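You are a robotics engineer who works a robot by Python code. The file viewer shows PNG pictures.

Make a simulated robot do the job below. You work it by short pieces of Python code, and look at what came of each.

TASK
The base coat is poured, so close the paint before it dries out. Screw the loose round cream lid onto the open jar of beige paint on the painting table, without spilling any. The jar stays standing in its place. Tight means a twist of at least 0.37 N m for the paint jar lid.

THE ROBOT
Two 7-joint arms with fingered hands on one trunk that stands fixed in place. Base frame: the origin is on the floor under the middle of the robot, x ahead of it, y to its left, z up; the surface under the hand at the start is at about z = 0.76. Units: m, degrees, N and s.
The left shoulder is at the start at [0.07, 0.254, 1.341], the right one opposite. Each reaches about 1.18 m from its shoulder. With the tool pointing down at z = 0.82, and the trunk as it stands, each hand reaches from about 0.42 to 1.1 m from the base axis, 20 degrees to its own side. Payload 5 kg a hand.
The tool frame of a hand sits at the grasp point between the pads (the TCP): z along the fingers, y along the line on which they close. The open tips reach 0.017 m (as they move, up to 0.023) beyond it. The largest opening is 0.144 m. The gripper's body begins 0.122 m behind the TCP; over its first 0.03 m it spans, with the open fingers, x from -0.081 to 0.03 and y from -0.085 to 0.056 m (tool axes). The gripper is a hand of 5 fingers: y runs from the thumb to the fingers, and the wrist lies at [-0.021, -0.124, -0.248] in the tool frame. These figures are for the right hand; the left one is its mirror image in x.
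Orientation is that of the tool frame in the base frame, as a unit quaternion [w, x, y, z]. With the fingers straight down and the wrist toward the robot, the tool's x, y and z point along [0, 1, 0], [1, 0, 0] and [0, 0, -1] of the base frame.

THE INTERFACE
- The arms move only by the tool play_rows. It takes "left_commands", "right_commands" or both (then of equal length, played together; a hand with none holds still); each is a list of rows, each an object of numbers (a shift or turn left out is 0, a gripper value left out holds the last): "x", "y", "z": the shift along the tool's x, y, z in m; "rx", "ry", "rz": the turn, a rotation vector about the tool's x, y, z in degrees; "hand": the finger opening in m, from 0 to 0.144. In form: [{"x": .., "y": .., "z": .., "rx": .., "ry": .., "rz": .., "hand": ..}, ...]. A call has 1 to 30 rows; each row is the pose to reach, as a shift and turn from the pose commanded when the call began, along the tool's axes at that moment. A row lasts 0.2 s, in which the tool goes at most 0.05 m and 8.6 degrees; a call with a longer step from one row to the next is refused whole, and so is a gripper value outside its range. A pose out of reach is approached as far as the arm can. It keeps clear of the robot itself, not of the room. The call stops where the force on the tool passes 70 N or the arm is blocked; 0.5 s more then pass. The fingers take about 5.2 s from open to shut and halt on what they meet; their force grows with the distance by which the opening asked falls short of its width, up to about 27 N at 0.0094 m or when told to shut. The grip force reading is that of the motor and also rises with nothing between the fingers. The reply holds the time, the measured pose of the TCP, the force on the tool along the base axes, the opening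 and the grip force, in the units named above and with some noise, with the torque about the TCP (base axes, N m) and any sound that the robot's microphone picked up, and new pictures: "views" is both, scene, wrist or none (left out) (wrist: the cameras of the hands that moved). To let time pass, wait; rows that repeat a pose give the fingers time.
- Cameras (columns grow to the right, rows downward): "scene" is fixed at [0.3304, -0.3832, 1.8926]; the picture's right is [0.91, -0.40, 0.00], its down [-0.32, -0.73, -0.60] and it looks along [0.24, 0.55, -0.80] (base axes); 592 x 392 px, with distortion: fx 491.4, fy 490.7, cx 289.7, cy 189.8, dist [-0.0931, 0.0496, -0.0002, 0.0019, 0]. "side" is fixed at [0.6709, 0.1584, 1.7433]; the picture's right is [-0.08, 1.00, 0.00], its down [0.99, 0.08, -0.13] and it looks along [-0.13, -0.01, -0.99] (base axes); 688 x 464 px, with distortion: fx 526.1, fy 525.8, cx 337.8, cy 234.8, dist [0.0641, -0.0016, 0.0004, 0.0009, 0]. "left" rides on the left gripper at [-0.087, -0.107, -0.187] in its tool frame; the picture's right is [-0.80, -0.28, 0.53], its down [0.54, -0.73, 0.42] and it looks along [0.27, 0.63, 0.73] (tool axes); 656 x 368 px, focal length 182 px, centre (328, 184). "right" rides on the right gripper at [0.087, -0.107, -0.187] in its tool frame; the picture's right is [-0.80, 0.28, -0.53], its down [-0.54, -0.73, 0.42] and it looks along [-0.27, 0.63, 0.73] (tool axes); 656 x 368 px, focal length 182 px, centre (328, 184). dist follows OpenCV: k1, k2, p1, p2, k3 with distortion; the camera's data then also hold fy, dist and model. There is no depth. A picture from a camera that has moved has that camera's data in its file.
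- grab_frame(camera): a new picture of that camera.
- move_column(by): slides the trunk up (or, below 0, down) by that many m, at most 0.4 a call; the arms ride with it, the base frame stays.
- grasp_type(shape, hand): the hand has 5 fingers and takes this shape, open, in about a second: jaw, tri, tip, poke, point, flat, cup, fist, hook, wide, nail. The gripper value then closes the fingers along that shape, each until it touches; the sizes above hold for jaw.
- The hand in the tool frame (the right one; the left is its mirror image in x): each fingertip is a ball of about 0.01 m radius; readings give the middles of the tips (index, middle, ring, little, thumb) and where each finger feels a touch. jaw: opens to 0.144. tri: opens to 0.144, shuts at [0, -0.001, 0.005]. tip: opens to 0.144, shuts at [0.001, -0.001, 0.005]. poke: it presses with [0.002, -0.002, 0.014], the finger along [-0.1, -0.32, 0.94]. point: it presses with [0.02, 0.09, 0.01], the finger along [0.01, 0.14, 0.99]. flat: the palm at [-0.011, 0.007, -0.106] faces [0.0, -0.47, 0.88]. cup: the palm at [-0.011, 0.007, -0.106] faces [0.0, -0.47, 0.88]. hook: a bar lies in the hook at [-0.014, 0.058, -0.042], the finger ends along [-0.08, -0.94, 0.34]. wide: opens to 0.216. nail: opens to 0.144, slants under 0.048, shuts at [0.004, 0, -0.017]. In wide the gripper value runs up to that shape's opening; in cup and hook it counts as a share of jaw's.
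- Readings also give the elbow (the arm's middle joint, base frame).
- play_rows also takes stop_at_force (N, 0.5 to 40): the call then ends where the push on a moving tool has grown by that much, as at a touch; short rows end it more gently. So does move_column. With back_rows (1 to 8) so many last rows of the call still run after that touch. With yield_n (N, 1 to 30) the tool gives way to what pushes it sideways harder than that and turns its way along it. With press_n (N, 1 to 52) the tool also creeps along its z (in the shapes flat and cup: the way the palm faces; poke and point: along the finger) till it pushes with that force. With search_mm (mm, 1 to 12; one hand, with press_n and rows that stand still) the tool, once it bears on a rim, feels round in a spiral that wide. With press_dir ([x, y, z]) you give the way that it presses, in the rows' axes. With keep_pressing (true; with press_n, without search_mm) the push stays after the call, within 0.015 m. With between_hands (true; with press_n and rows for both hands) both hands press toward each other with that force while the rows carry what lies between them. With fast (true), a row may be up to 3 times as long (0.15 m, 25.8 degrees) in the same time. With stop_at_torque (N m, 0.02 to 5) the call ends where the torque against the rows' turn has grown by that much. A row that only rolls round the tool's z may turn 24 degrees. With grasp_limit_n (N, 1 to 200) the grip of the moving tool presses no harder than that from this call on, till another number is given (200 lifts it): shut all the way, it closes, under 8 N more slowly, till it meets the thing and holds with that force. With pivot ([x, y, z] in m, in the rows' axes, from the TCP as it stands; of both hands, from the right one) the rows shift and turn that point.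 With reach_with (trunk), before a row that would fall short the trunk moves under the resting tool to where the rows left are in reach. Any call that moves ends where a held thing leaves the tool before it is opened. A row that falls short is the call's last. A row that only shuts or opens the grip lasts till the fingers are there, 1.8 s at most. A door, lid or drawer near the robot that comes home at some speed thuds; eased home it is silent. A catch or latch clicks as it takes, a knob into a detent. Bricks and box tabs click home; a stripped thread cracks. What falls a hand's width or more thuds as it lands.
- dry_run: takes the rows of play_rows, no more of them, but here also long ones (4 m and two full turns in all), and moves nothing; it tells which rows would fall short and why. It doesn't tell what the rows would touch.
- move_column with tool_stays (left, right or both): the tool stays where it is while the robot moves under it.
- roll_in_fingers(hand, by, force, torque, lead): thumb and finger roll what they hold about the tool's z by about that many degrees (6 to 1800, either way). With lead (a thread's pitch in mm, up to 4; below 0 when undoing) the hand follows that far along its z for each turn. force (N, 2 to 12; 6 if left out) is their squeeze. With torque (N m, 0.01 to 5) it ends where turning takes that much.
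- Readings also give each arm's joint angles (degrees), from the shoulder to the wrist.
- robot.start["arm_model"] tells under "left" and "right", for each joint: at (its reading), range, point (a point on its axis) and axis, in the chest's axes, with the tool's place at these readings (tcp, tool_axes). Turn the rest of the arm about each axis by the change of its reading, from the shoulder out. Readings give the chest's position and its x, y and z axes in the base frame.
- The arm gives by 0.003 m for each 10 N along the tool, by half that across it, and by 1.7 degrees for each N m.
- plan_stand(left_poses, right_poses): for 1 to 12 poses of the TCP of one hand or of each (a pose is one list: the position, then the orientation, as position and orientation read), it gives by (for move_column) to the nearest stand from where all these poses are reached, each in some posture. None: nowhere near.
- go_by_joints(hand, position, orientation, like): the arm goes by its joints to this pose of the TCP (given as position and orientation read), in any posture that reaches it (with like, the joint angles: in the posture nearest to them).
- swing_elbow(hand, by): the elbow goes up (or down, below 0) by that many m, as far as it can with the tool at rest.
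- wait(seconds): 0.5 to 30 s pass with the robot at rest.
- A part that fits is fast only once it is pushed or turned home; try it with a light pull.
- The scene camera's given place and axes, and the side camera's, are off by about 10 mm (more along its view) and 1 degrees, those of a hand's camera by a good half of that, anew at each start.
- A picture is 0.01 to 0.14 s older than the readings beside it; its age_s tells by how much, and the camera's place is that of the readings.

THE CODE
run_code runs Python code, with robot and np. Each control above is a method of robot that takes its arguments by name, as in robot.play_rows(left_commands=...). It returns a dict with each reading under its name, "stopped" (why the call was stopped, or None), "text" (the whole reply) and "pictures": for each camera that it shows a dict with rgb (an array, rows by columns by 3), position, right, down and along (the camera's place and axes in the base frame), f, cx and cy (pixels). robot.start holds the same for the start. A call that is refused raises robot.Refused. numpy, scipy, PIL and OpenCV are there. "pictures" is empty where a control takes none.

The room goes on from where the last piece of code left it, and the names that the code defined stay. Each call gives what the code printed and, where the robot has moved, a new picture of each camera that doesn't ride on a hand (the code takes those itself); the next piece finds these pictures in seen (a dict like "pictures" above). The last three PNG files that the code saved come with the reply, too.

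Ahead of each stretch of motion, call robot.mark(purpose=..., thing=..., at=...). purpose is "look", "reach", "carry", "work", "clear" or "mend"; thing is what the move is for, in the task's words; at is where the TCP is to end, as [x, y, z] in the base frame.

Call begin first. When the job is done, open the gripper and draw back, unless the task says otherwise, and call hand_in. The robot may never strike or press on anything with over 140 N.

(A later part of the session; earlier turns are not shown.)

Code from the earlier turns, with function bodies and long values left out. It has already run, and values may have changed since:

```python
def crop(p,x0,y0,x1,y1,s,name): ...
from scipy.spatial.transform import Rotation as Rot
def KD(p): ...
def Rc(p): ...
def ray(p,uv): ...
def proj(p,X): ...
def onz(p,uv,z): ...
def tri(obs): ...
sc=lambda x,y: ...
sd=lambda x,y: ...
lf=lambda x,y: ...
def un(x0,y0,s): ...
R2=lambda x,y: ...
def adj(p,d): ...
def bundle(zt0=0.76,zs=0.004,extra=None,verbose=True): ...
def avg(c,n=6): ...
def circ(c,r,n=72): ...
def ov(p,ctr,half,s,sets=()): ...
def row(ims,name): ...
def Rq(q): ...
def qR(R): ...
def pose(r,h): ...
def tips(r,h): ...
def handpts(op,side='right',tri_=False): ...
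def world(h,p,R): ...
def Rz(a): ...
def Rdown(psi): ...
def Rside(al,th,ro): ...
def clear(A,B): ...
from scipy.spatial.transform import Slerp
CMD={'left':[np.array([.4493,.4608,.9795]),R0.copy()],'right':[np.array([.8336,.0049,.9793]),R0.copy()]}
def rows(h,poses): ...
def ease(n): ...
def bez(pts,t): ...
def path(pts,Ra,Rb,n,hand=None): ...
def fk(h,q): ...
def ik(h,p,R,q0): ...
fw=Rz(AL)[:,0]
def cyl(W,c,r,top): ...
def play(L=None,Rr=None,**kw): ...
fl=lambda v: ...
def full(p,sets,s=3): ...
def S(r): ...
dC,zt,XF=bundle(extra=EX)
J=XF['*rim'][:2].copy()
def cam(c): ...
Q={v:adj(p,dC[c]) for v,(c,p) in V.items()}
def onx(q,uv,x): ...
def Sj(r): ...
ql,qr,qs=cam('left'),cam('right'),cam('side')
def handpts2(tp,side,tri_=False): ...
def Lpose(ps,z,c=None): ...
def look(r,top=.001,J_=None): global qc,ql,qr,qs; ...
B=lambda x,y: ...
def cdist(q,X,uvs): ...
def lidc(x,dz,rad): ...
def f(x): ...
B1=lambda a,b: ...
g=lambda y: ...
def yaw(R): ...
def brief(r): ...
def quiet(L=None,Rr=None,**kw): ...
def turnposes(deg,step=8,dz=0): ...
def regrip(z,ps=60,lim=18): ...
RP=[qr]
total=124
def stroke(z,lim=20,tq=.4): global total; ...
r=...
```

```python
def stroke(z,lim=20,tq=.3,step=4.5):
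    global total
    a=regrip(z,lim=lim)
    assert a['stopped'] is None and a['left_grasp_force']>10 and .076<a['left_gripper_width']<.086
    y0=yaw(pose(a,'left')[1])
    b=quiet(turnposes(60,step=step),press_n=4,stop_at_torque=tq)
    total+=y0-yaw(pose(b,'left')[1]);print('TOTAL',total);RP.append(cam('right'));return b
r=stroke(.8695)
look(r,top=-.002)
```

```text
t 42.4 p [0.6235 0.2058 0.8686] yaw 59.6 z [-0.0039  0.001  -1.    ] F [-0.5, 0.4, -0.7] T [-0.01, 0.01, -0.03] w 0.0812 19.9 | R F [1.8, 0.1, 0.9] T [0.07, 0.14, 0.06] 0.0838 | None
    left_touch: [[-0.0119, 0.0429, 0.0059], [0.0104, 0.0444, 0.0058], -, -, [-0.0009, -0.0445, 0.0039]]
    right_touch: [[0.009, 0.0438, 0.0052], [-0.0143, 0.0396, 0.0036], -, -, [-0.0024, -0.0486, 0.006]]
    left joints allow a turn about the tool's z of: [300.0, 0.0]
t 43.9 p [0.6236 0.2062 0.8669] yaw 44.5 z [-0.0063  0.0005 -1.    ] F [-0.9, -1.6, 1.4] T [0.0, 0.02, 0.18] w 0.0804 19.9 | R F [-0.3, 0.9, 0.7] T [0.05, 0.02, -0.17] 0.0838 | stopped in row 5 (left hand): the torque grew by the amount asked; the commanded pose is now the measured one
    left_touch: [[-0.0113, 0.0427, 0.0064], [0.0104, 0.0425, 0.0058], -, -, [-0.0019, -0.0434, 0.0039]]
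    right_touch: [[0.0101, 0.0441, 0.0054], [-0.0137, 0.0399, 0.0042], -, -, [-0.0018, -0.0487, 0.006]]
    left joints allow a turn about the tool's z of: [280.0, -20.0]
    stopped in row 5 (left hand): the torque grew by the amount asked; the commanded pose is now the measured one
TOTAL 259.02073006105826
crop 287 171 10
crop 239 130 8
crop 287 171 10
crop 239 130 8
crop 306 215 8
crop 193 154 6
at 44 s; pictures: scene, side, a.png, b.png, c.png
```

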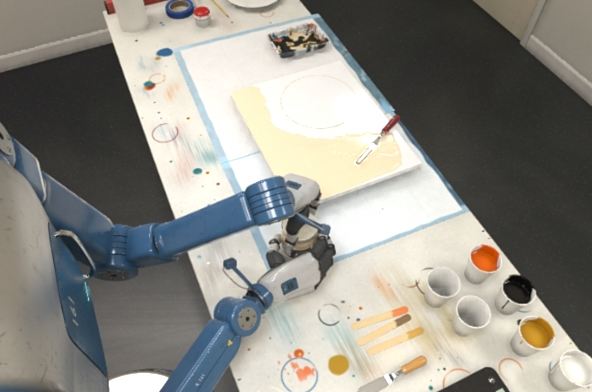

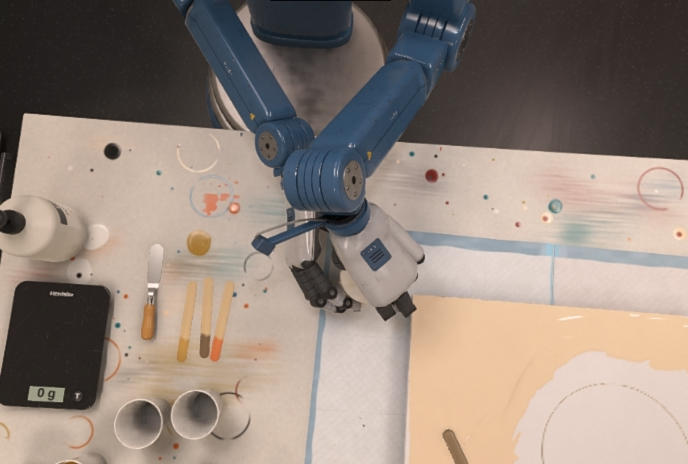

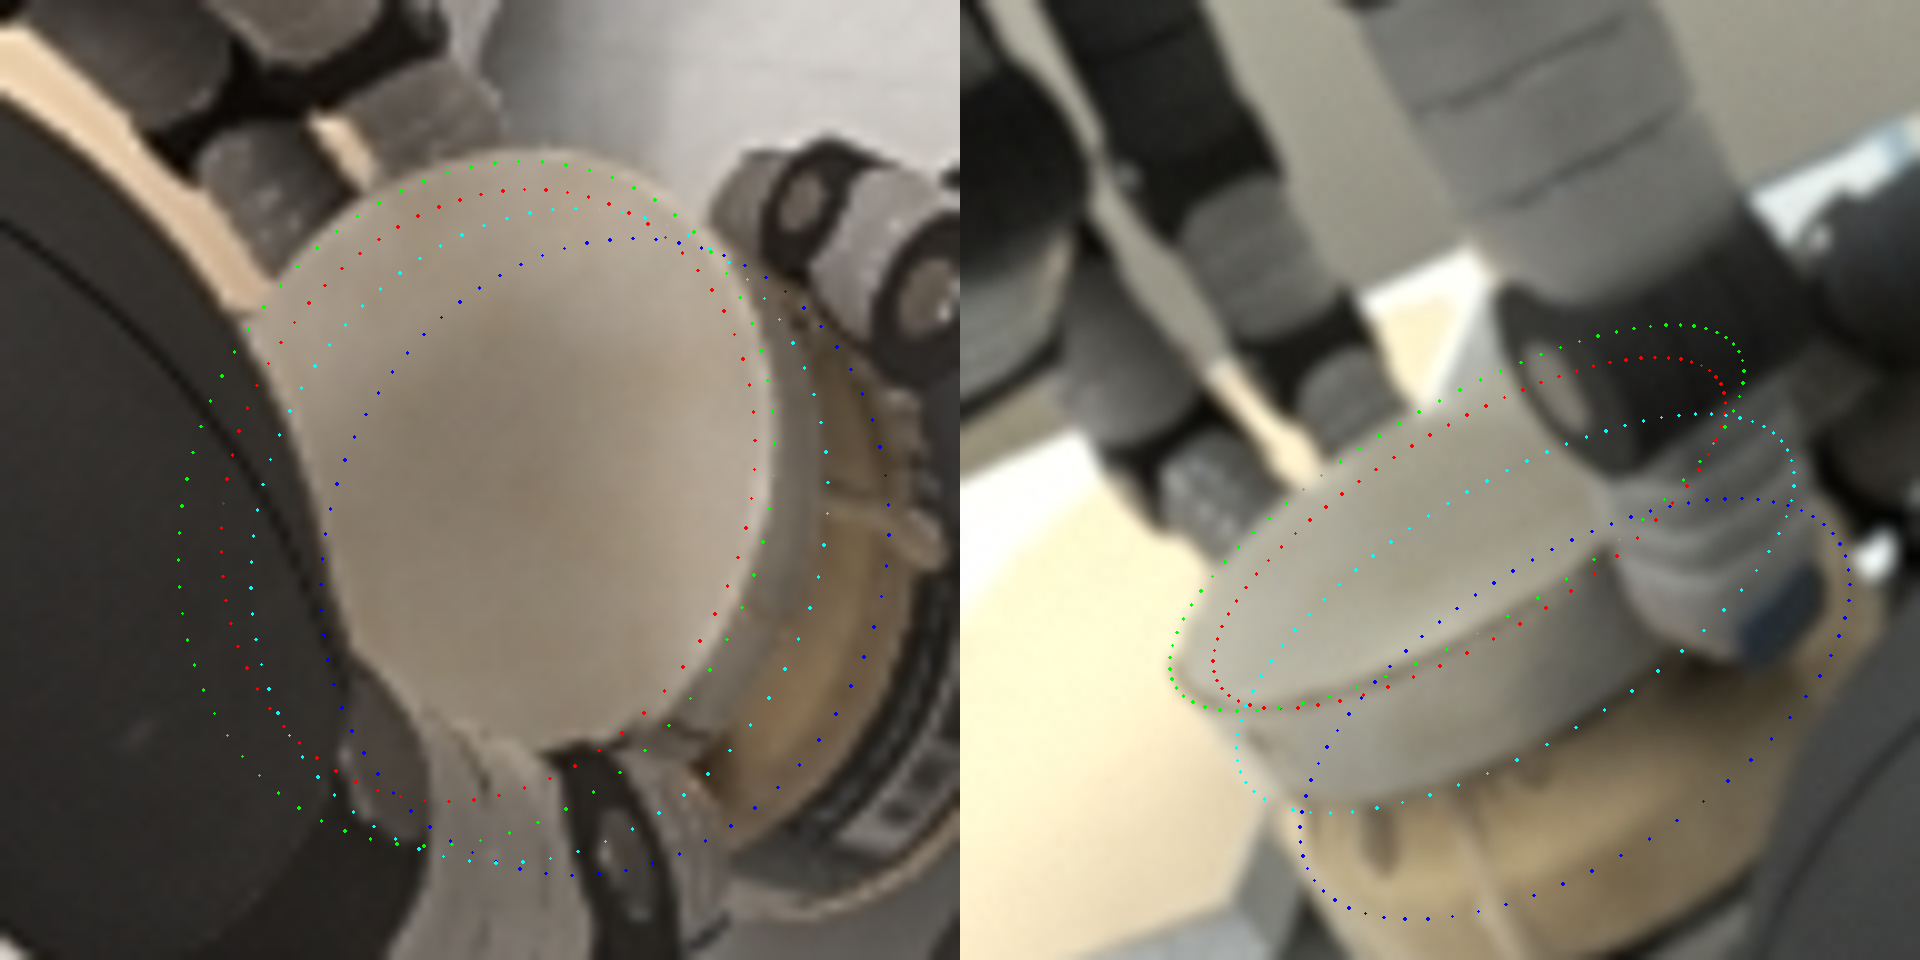

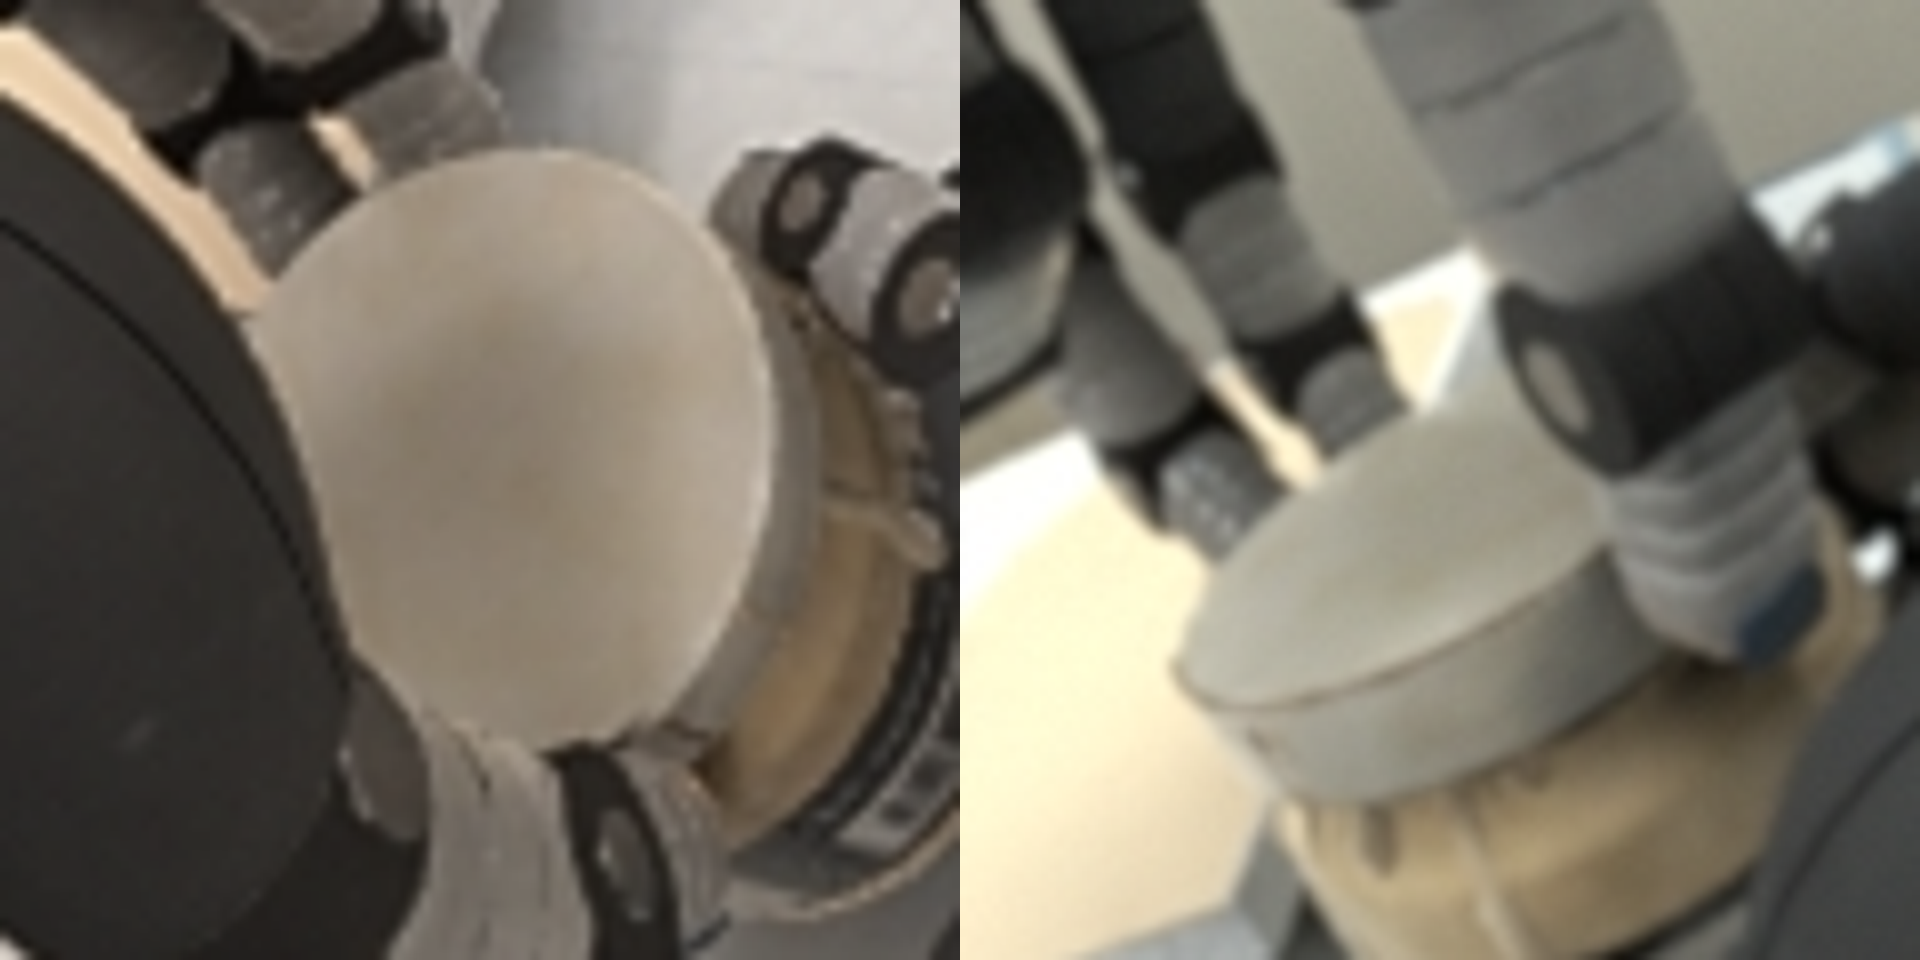

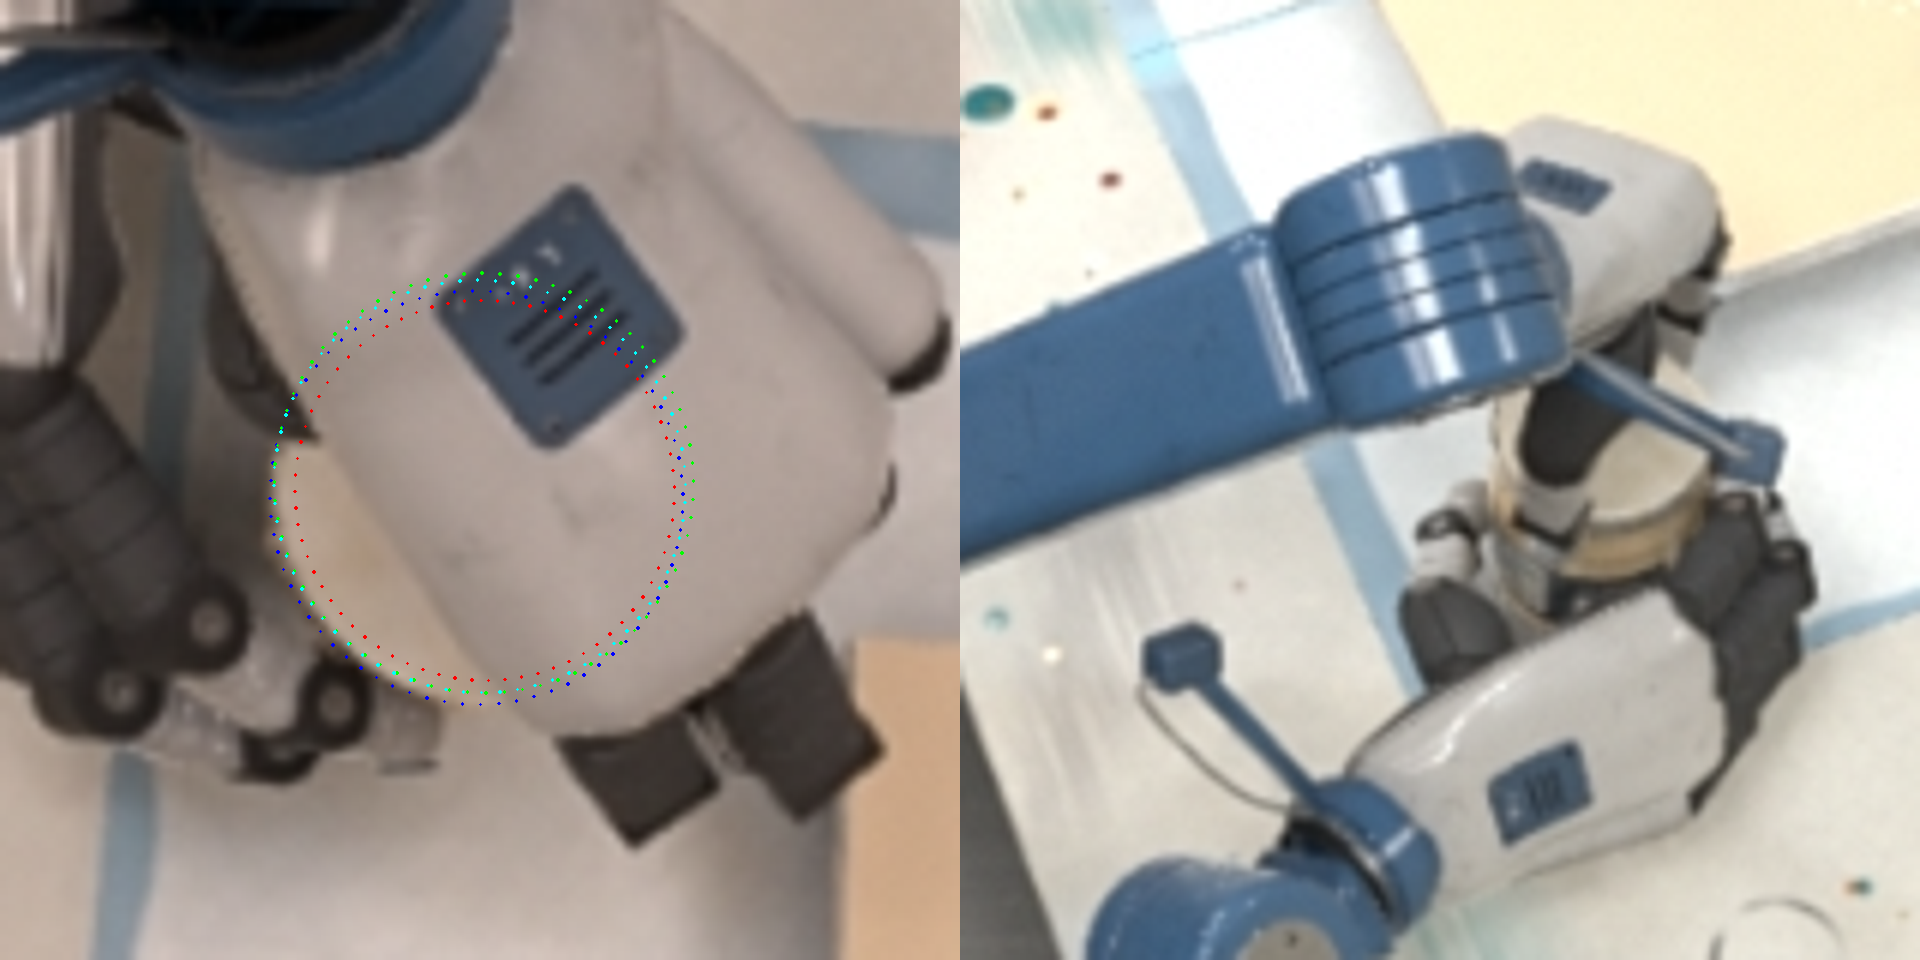

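```python
r=quiet(turnposes(5,step=1.25),stop_at_torque=.38)
```

```text
t 45.4 p [0.6237 0.2064 0.8666] yaw 39.8 z [-0.0054  0.0025 -1.    ] F [0.5, -0.5, 0.8] T [-0.04, 0.07, 0.47] w 0.0789 19.8 | R F [-1.5, 2.3, 1.2] T [0.17, 0.03, -0.46] 0.0832 | None
    left_touch: [[-0.0109, 0.043, 0.0058], [0.011, 0.043, 0.0057], -, -, [-0.0017, -0.0439, 0.0045]]
    right_touch: [[0.0107, 0.0436, 0.0052], [-0.0147, 0.0392, 0.0053], -, -, [-0.002, -0.0498, 0.0058]]
    left joints allow a turn about the tool's z of: [280.0, -20.0]
at 45 s; pictures: scene, side
```

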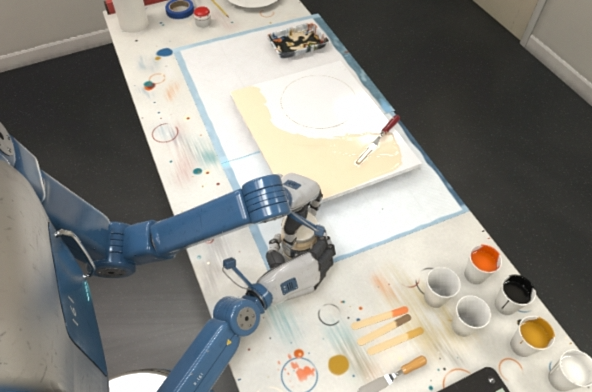

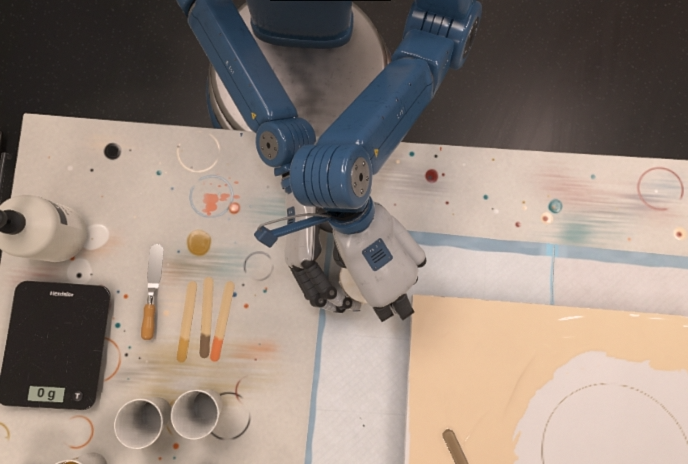

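```python
r=quiet(turnposes(2,step=1),stop_at_torque=.2)
look(r,top=-.002)
```

```text
t 45.9 p [0.6237 0.2063 0.8667] yaw 38.2 z [-0.0081  0.0017 -1.    ] F [0.0, -1.7, 1.0] T [0.02, 0.02, 0.52] w 0.0789 19.8 | R F [-0.5, 2.0, 0.2] T [0.17, 0.07, -0.48] 0.0832 | None
    left_touch: [[-0.0105, 0.0433, 0.0057], [0.0106, 0.0425, 0.0058], -, -, [-0.0026, -0.0438, 0.0043]]
    right_touch: [[0.0107, 0.0442, 0.0045], [-0.0141, 0.0392, 0.0054], -, -, [-0.0008, -0.0496, 0.0058]]
    left joints allow a turn about the tool's z of: [270.0, -20.0]
crop 286 170 10
crop 240 129 8
crop 286 170 10
crop 240 129 8
crop 306 215 8
crop 193 154 6
at 46 s; pictures: scene, side, a.png, b.png, c.png
```

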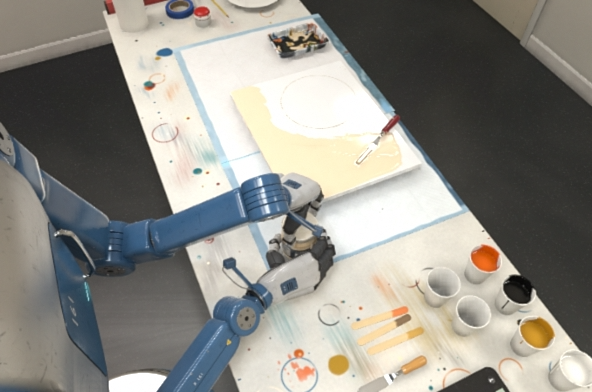

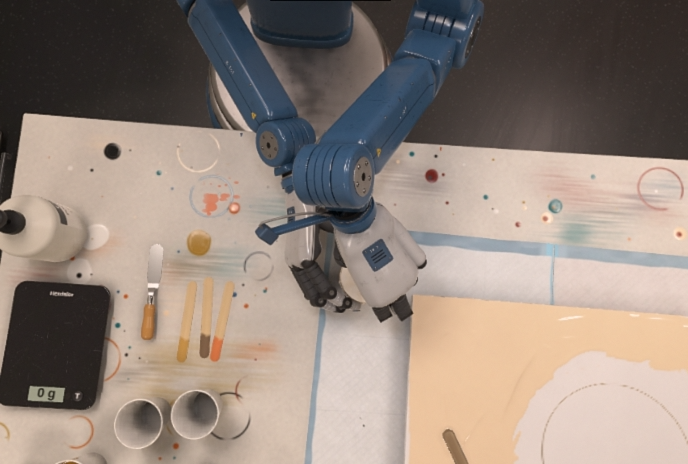

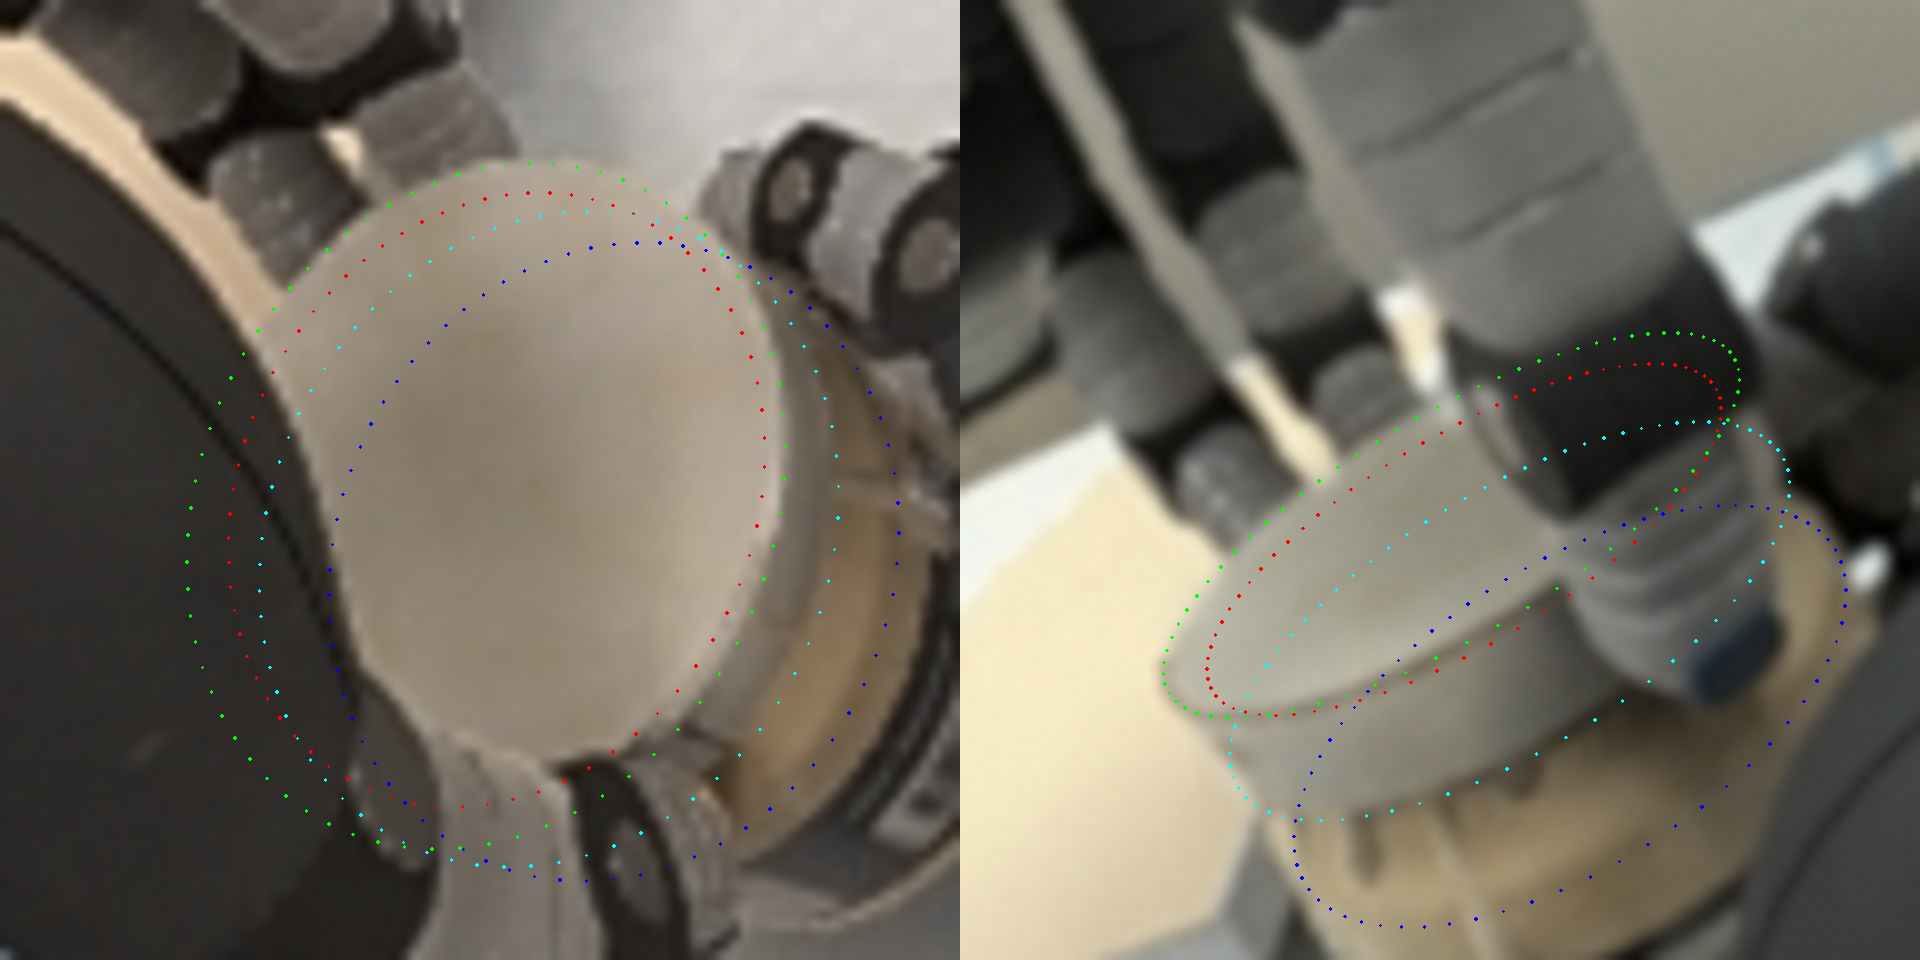

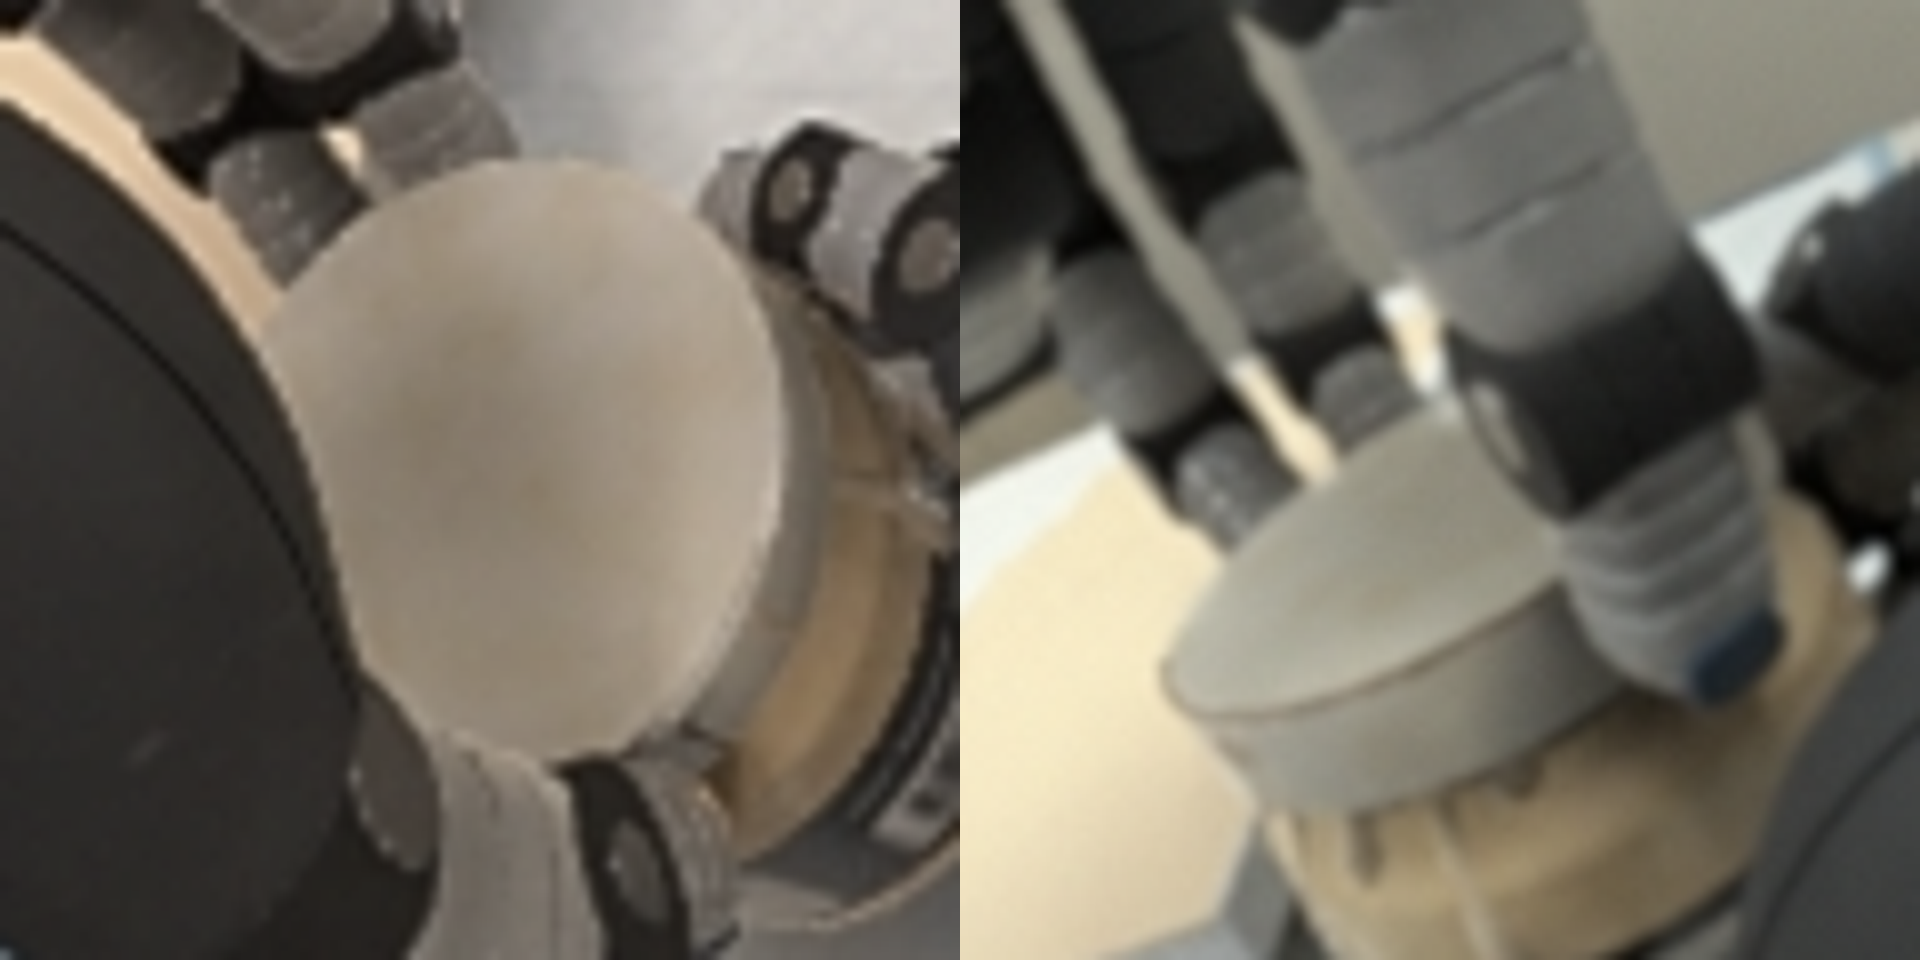

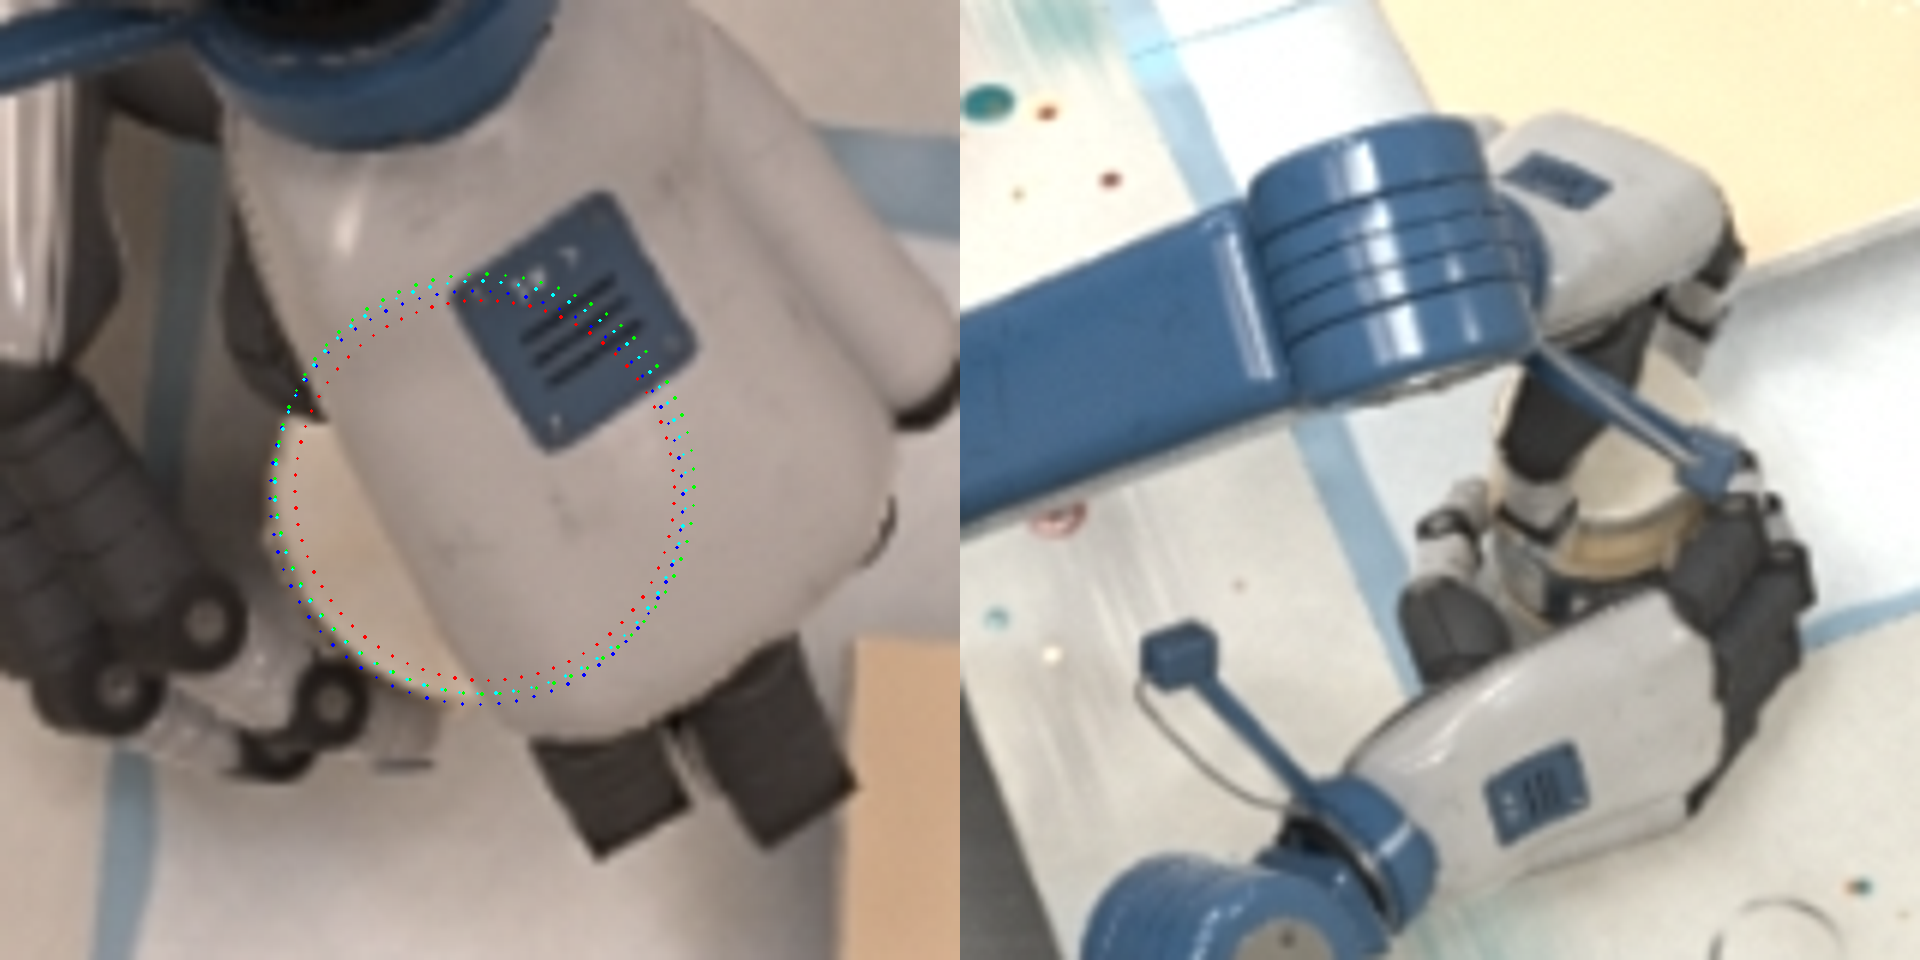

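```python
pL,RL=CMD['left'];pR,RR=CMD['right']
EL=np.array([.56,.36,.99]);ER=pR-.135*fw+[0,0,.06]
robot.mark(purpose='clear',thing='cream lid and jar of beige paint',at=fl(EL))
r=quiet([(pL,RL,.108)],[(pR,RR,.122)])
print(r['right_gripper_width'],r['right_grasp_force'])
assert r['left_gripper_width']>.097 and r['right_gripper_width']>.105
pl=path([pL,pL+[0,0,.07],pL+[0,.02,.12],EL],RL,Rdown(10),12,.12)
pr=path([pR,pR-.07*fw+[0,0,.005],ER],RR,RR,12,.135)
r=quiet(pl,pr)
ql,qr,qs,qc=cam('left'),cam('right'),cam('side'),cam('scene')
s=[(circ([*J,.869],.0435),'red'),(circ([*J,.8527],.0435),'cyan'),(circ([*J,zt],.045),'lime')]
row([ov(ql,[*J,.82],48,10,s),ov(qr,[*J,.82],48,10,s)],'a.png')
row([ov(ql,[*J,.82],48,10),ov(qr,[*J,.82],48,10)],'b.png')
row([ov(Q['scene'],[*J,.81],32,10),ov(qc,[*J,.81],32,10),ov(qs,[*J,.81],32,10,s)],'c.png')
```

```text
t 47.7 p [0.6239 0.2065 0.8664] yaw 37.3 z [-0.0072 -0.0009 -1.    ] F [0.2, 0.8, 0.0] T [0.04, 0.01, -0.01] w 0.1091 0.1 | R F [0.9, 0.1, -0.3] T [0.0, 0.02, 0.0] 0.1224 | None
    left_mean force: [-0.31, -0.3, 0.39]
    right_mean force: [-0.08, 0.19, 0.24]
    left joints allow a turn about the tool's z of: [270.0, -20.0]
    right joints allow a turn about the tool's z of: [20.0, -20.0]
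0.1224 0.0
t 50.6 p [0.561  0.3619 0.9909] yaw 9.5 z [ 0.0059 -0.0024 -1.    ] F [0.2, -1.0, 0.8] T [0.03, -0.04, 0.03] w 0.1207 0.1 | R F [-0.2, 0.9, 0.0] T [-0.01, -0.03, 0.0] 0.1364 | None
    left joints allow a turn about the tool's z of: [240.0, -20.0]
    right joints allow a turn about the tool's z of: [70.0, -280.0]
crop 396 135 10
crop 230 197 10
crop 396 135 10
crop 230 197 10
crop 266 205 10
crop 266 205 10
crop 332 245 10
at 51 s; pictures: scene, side, a.png, b.png, c.png
```

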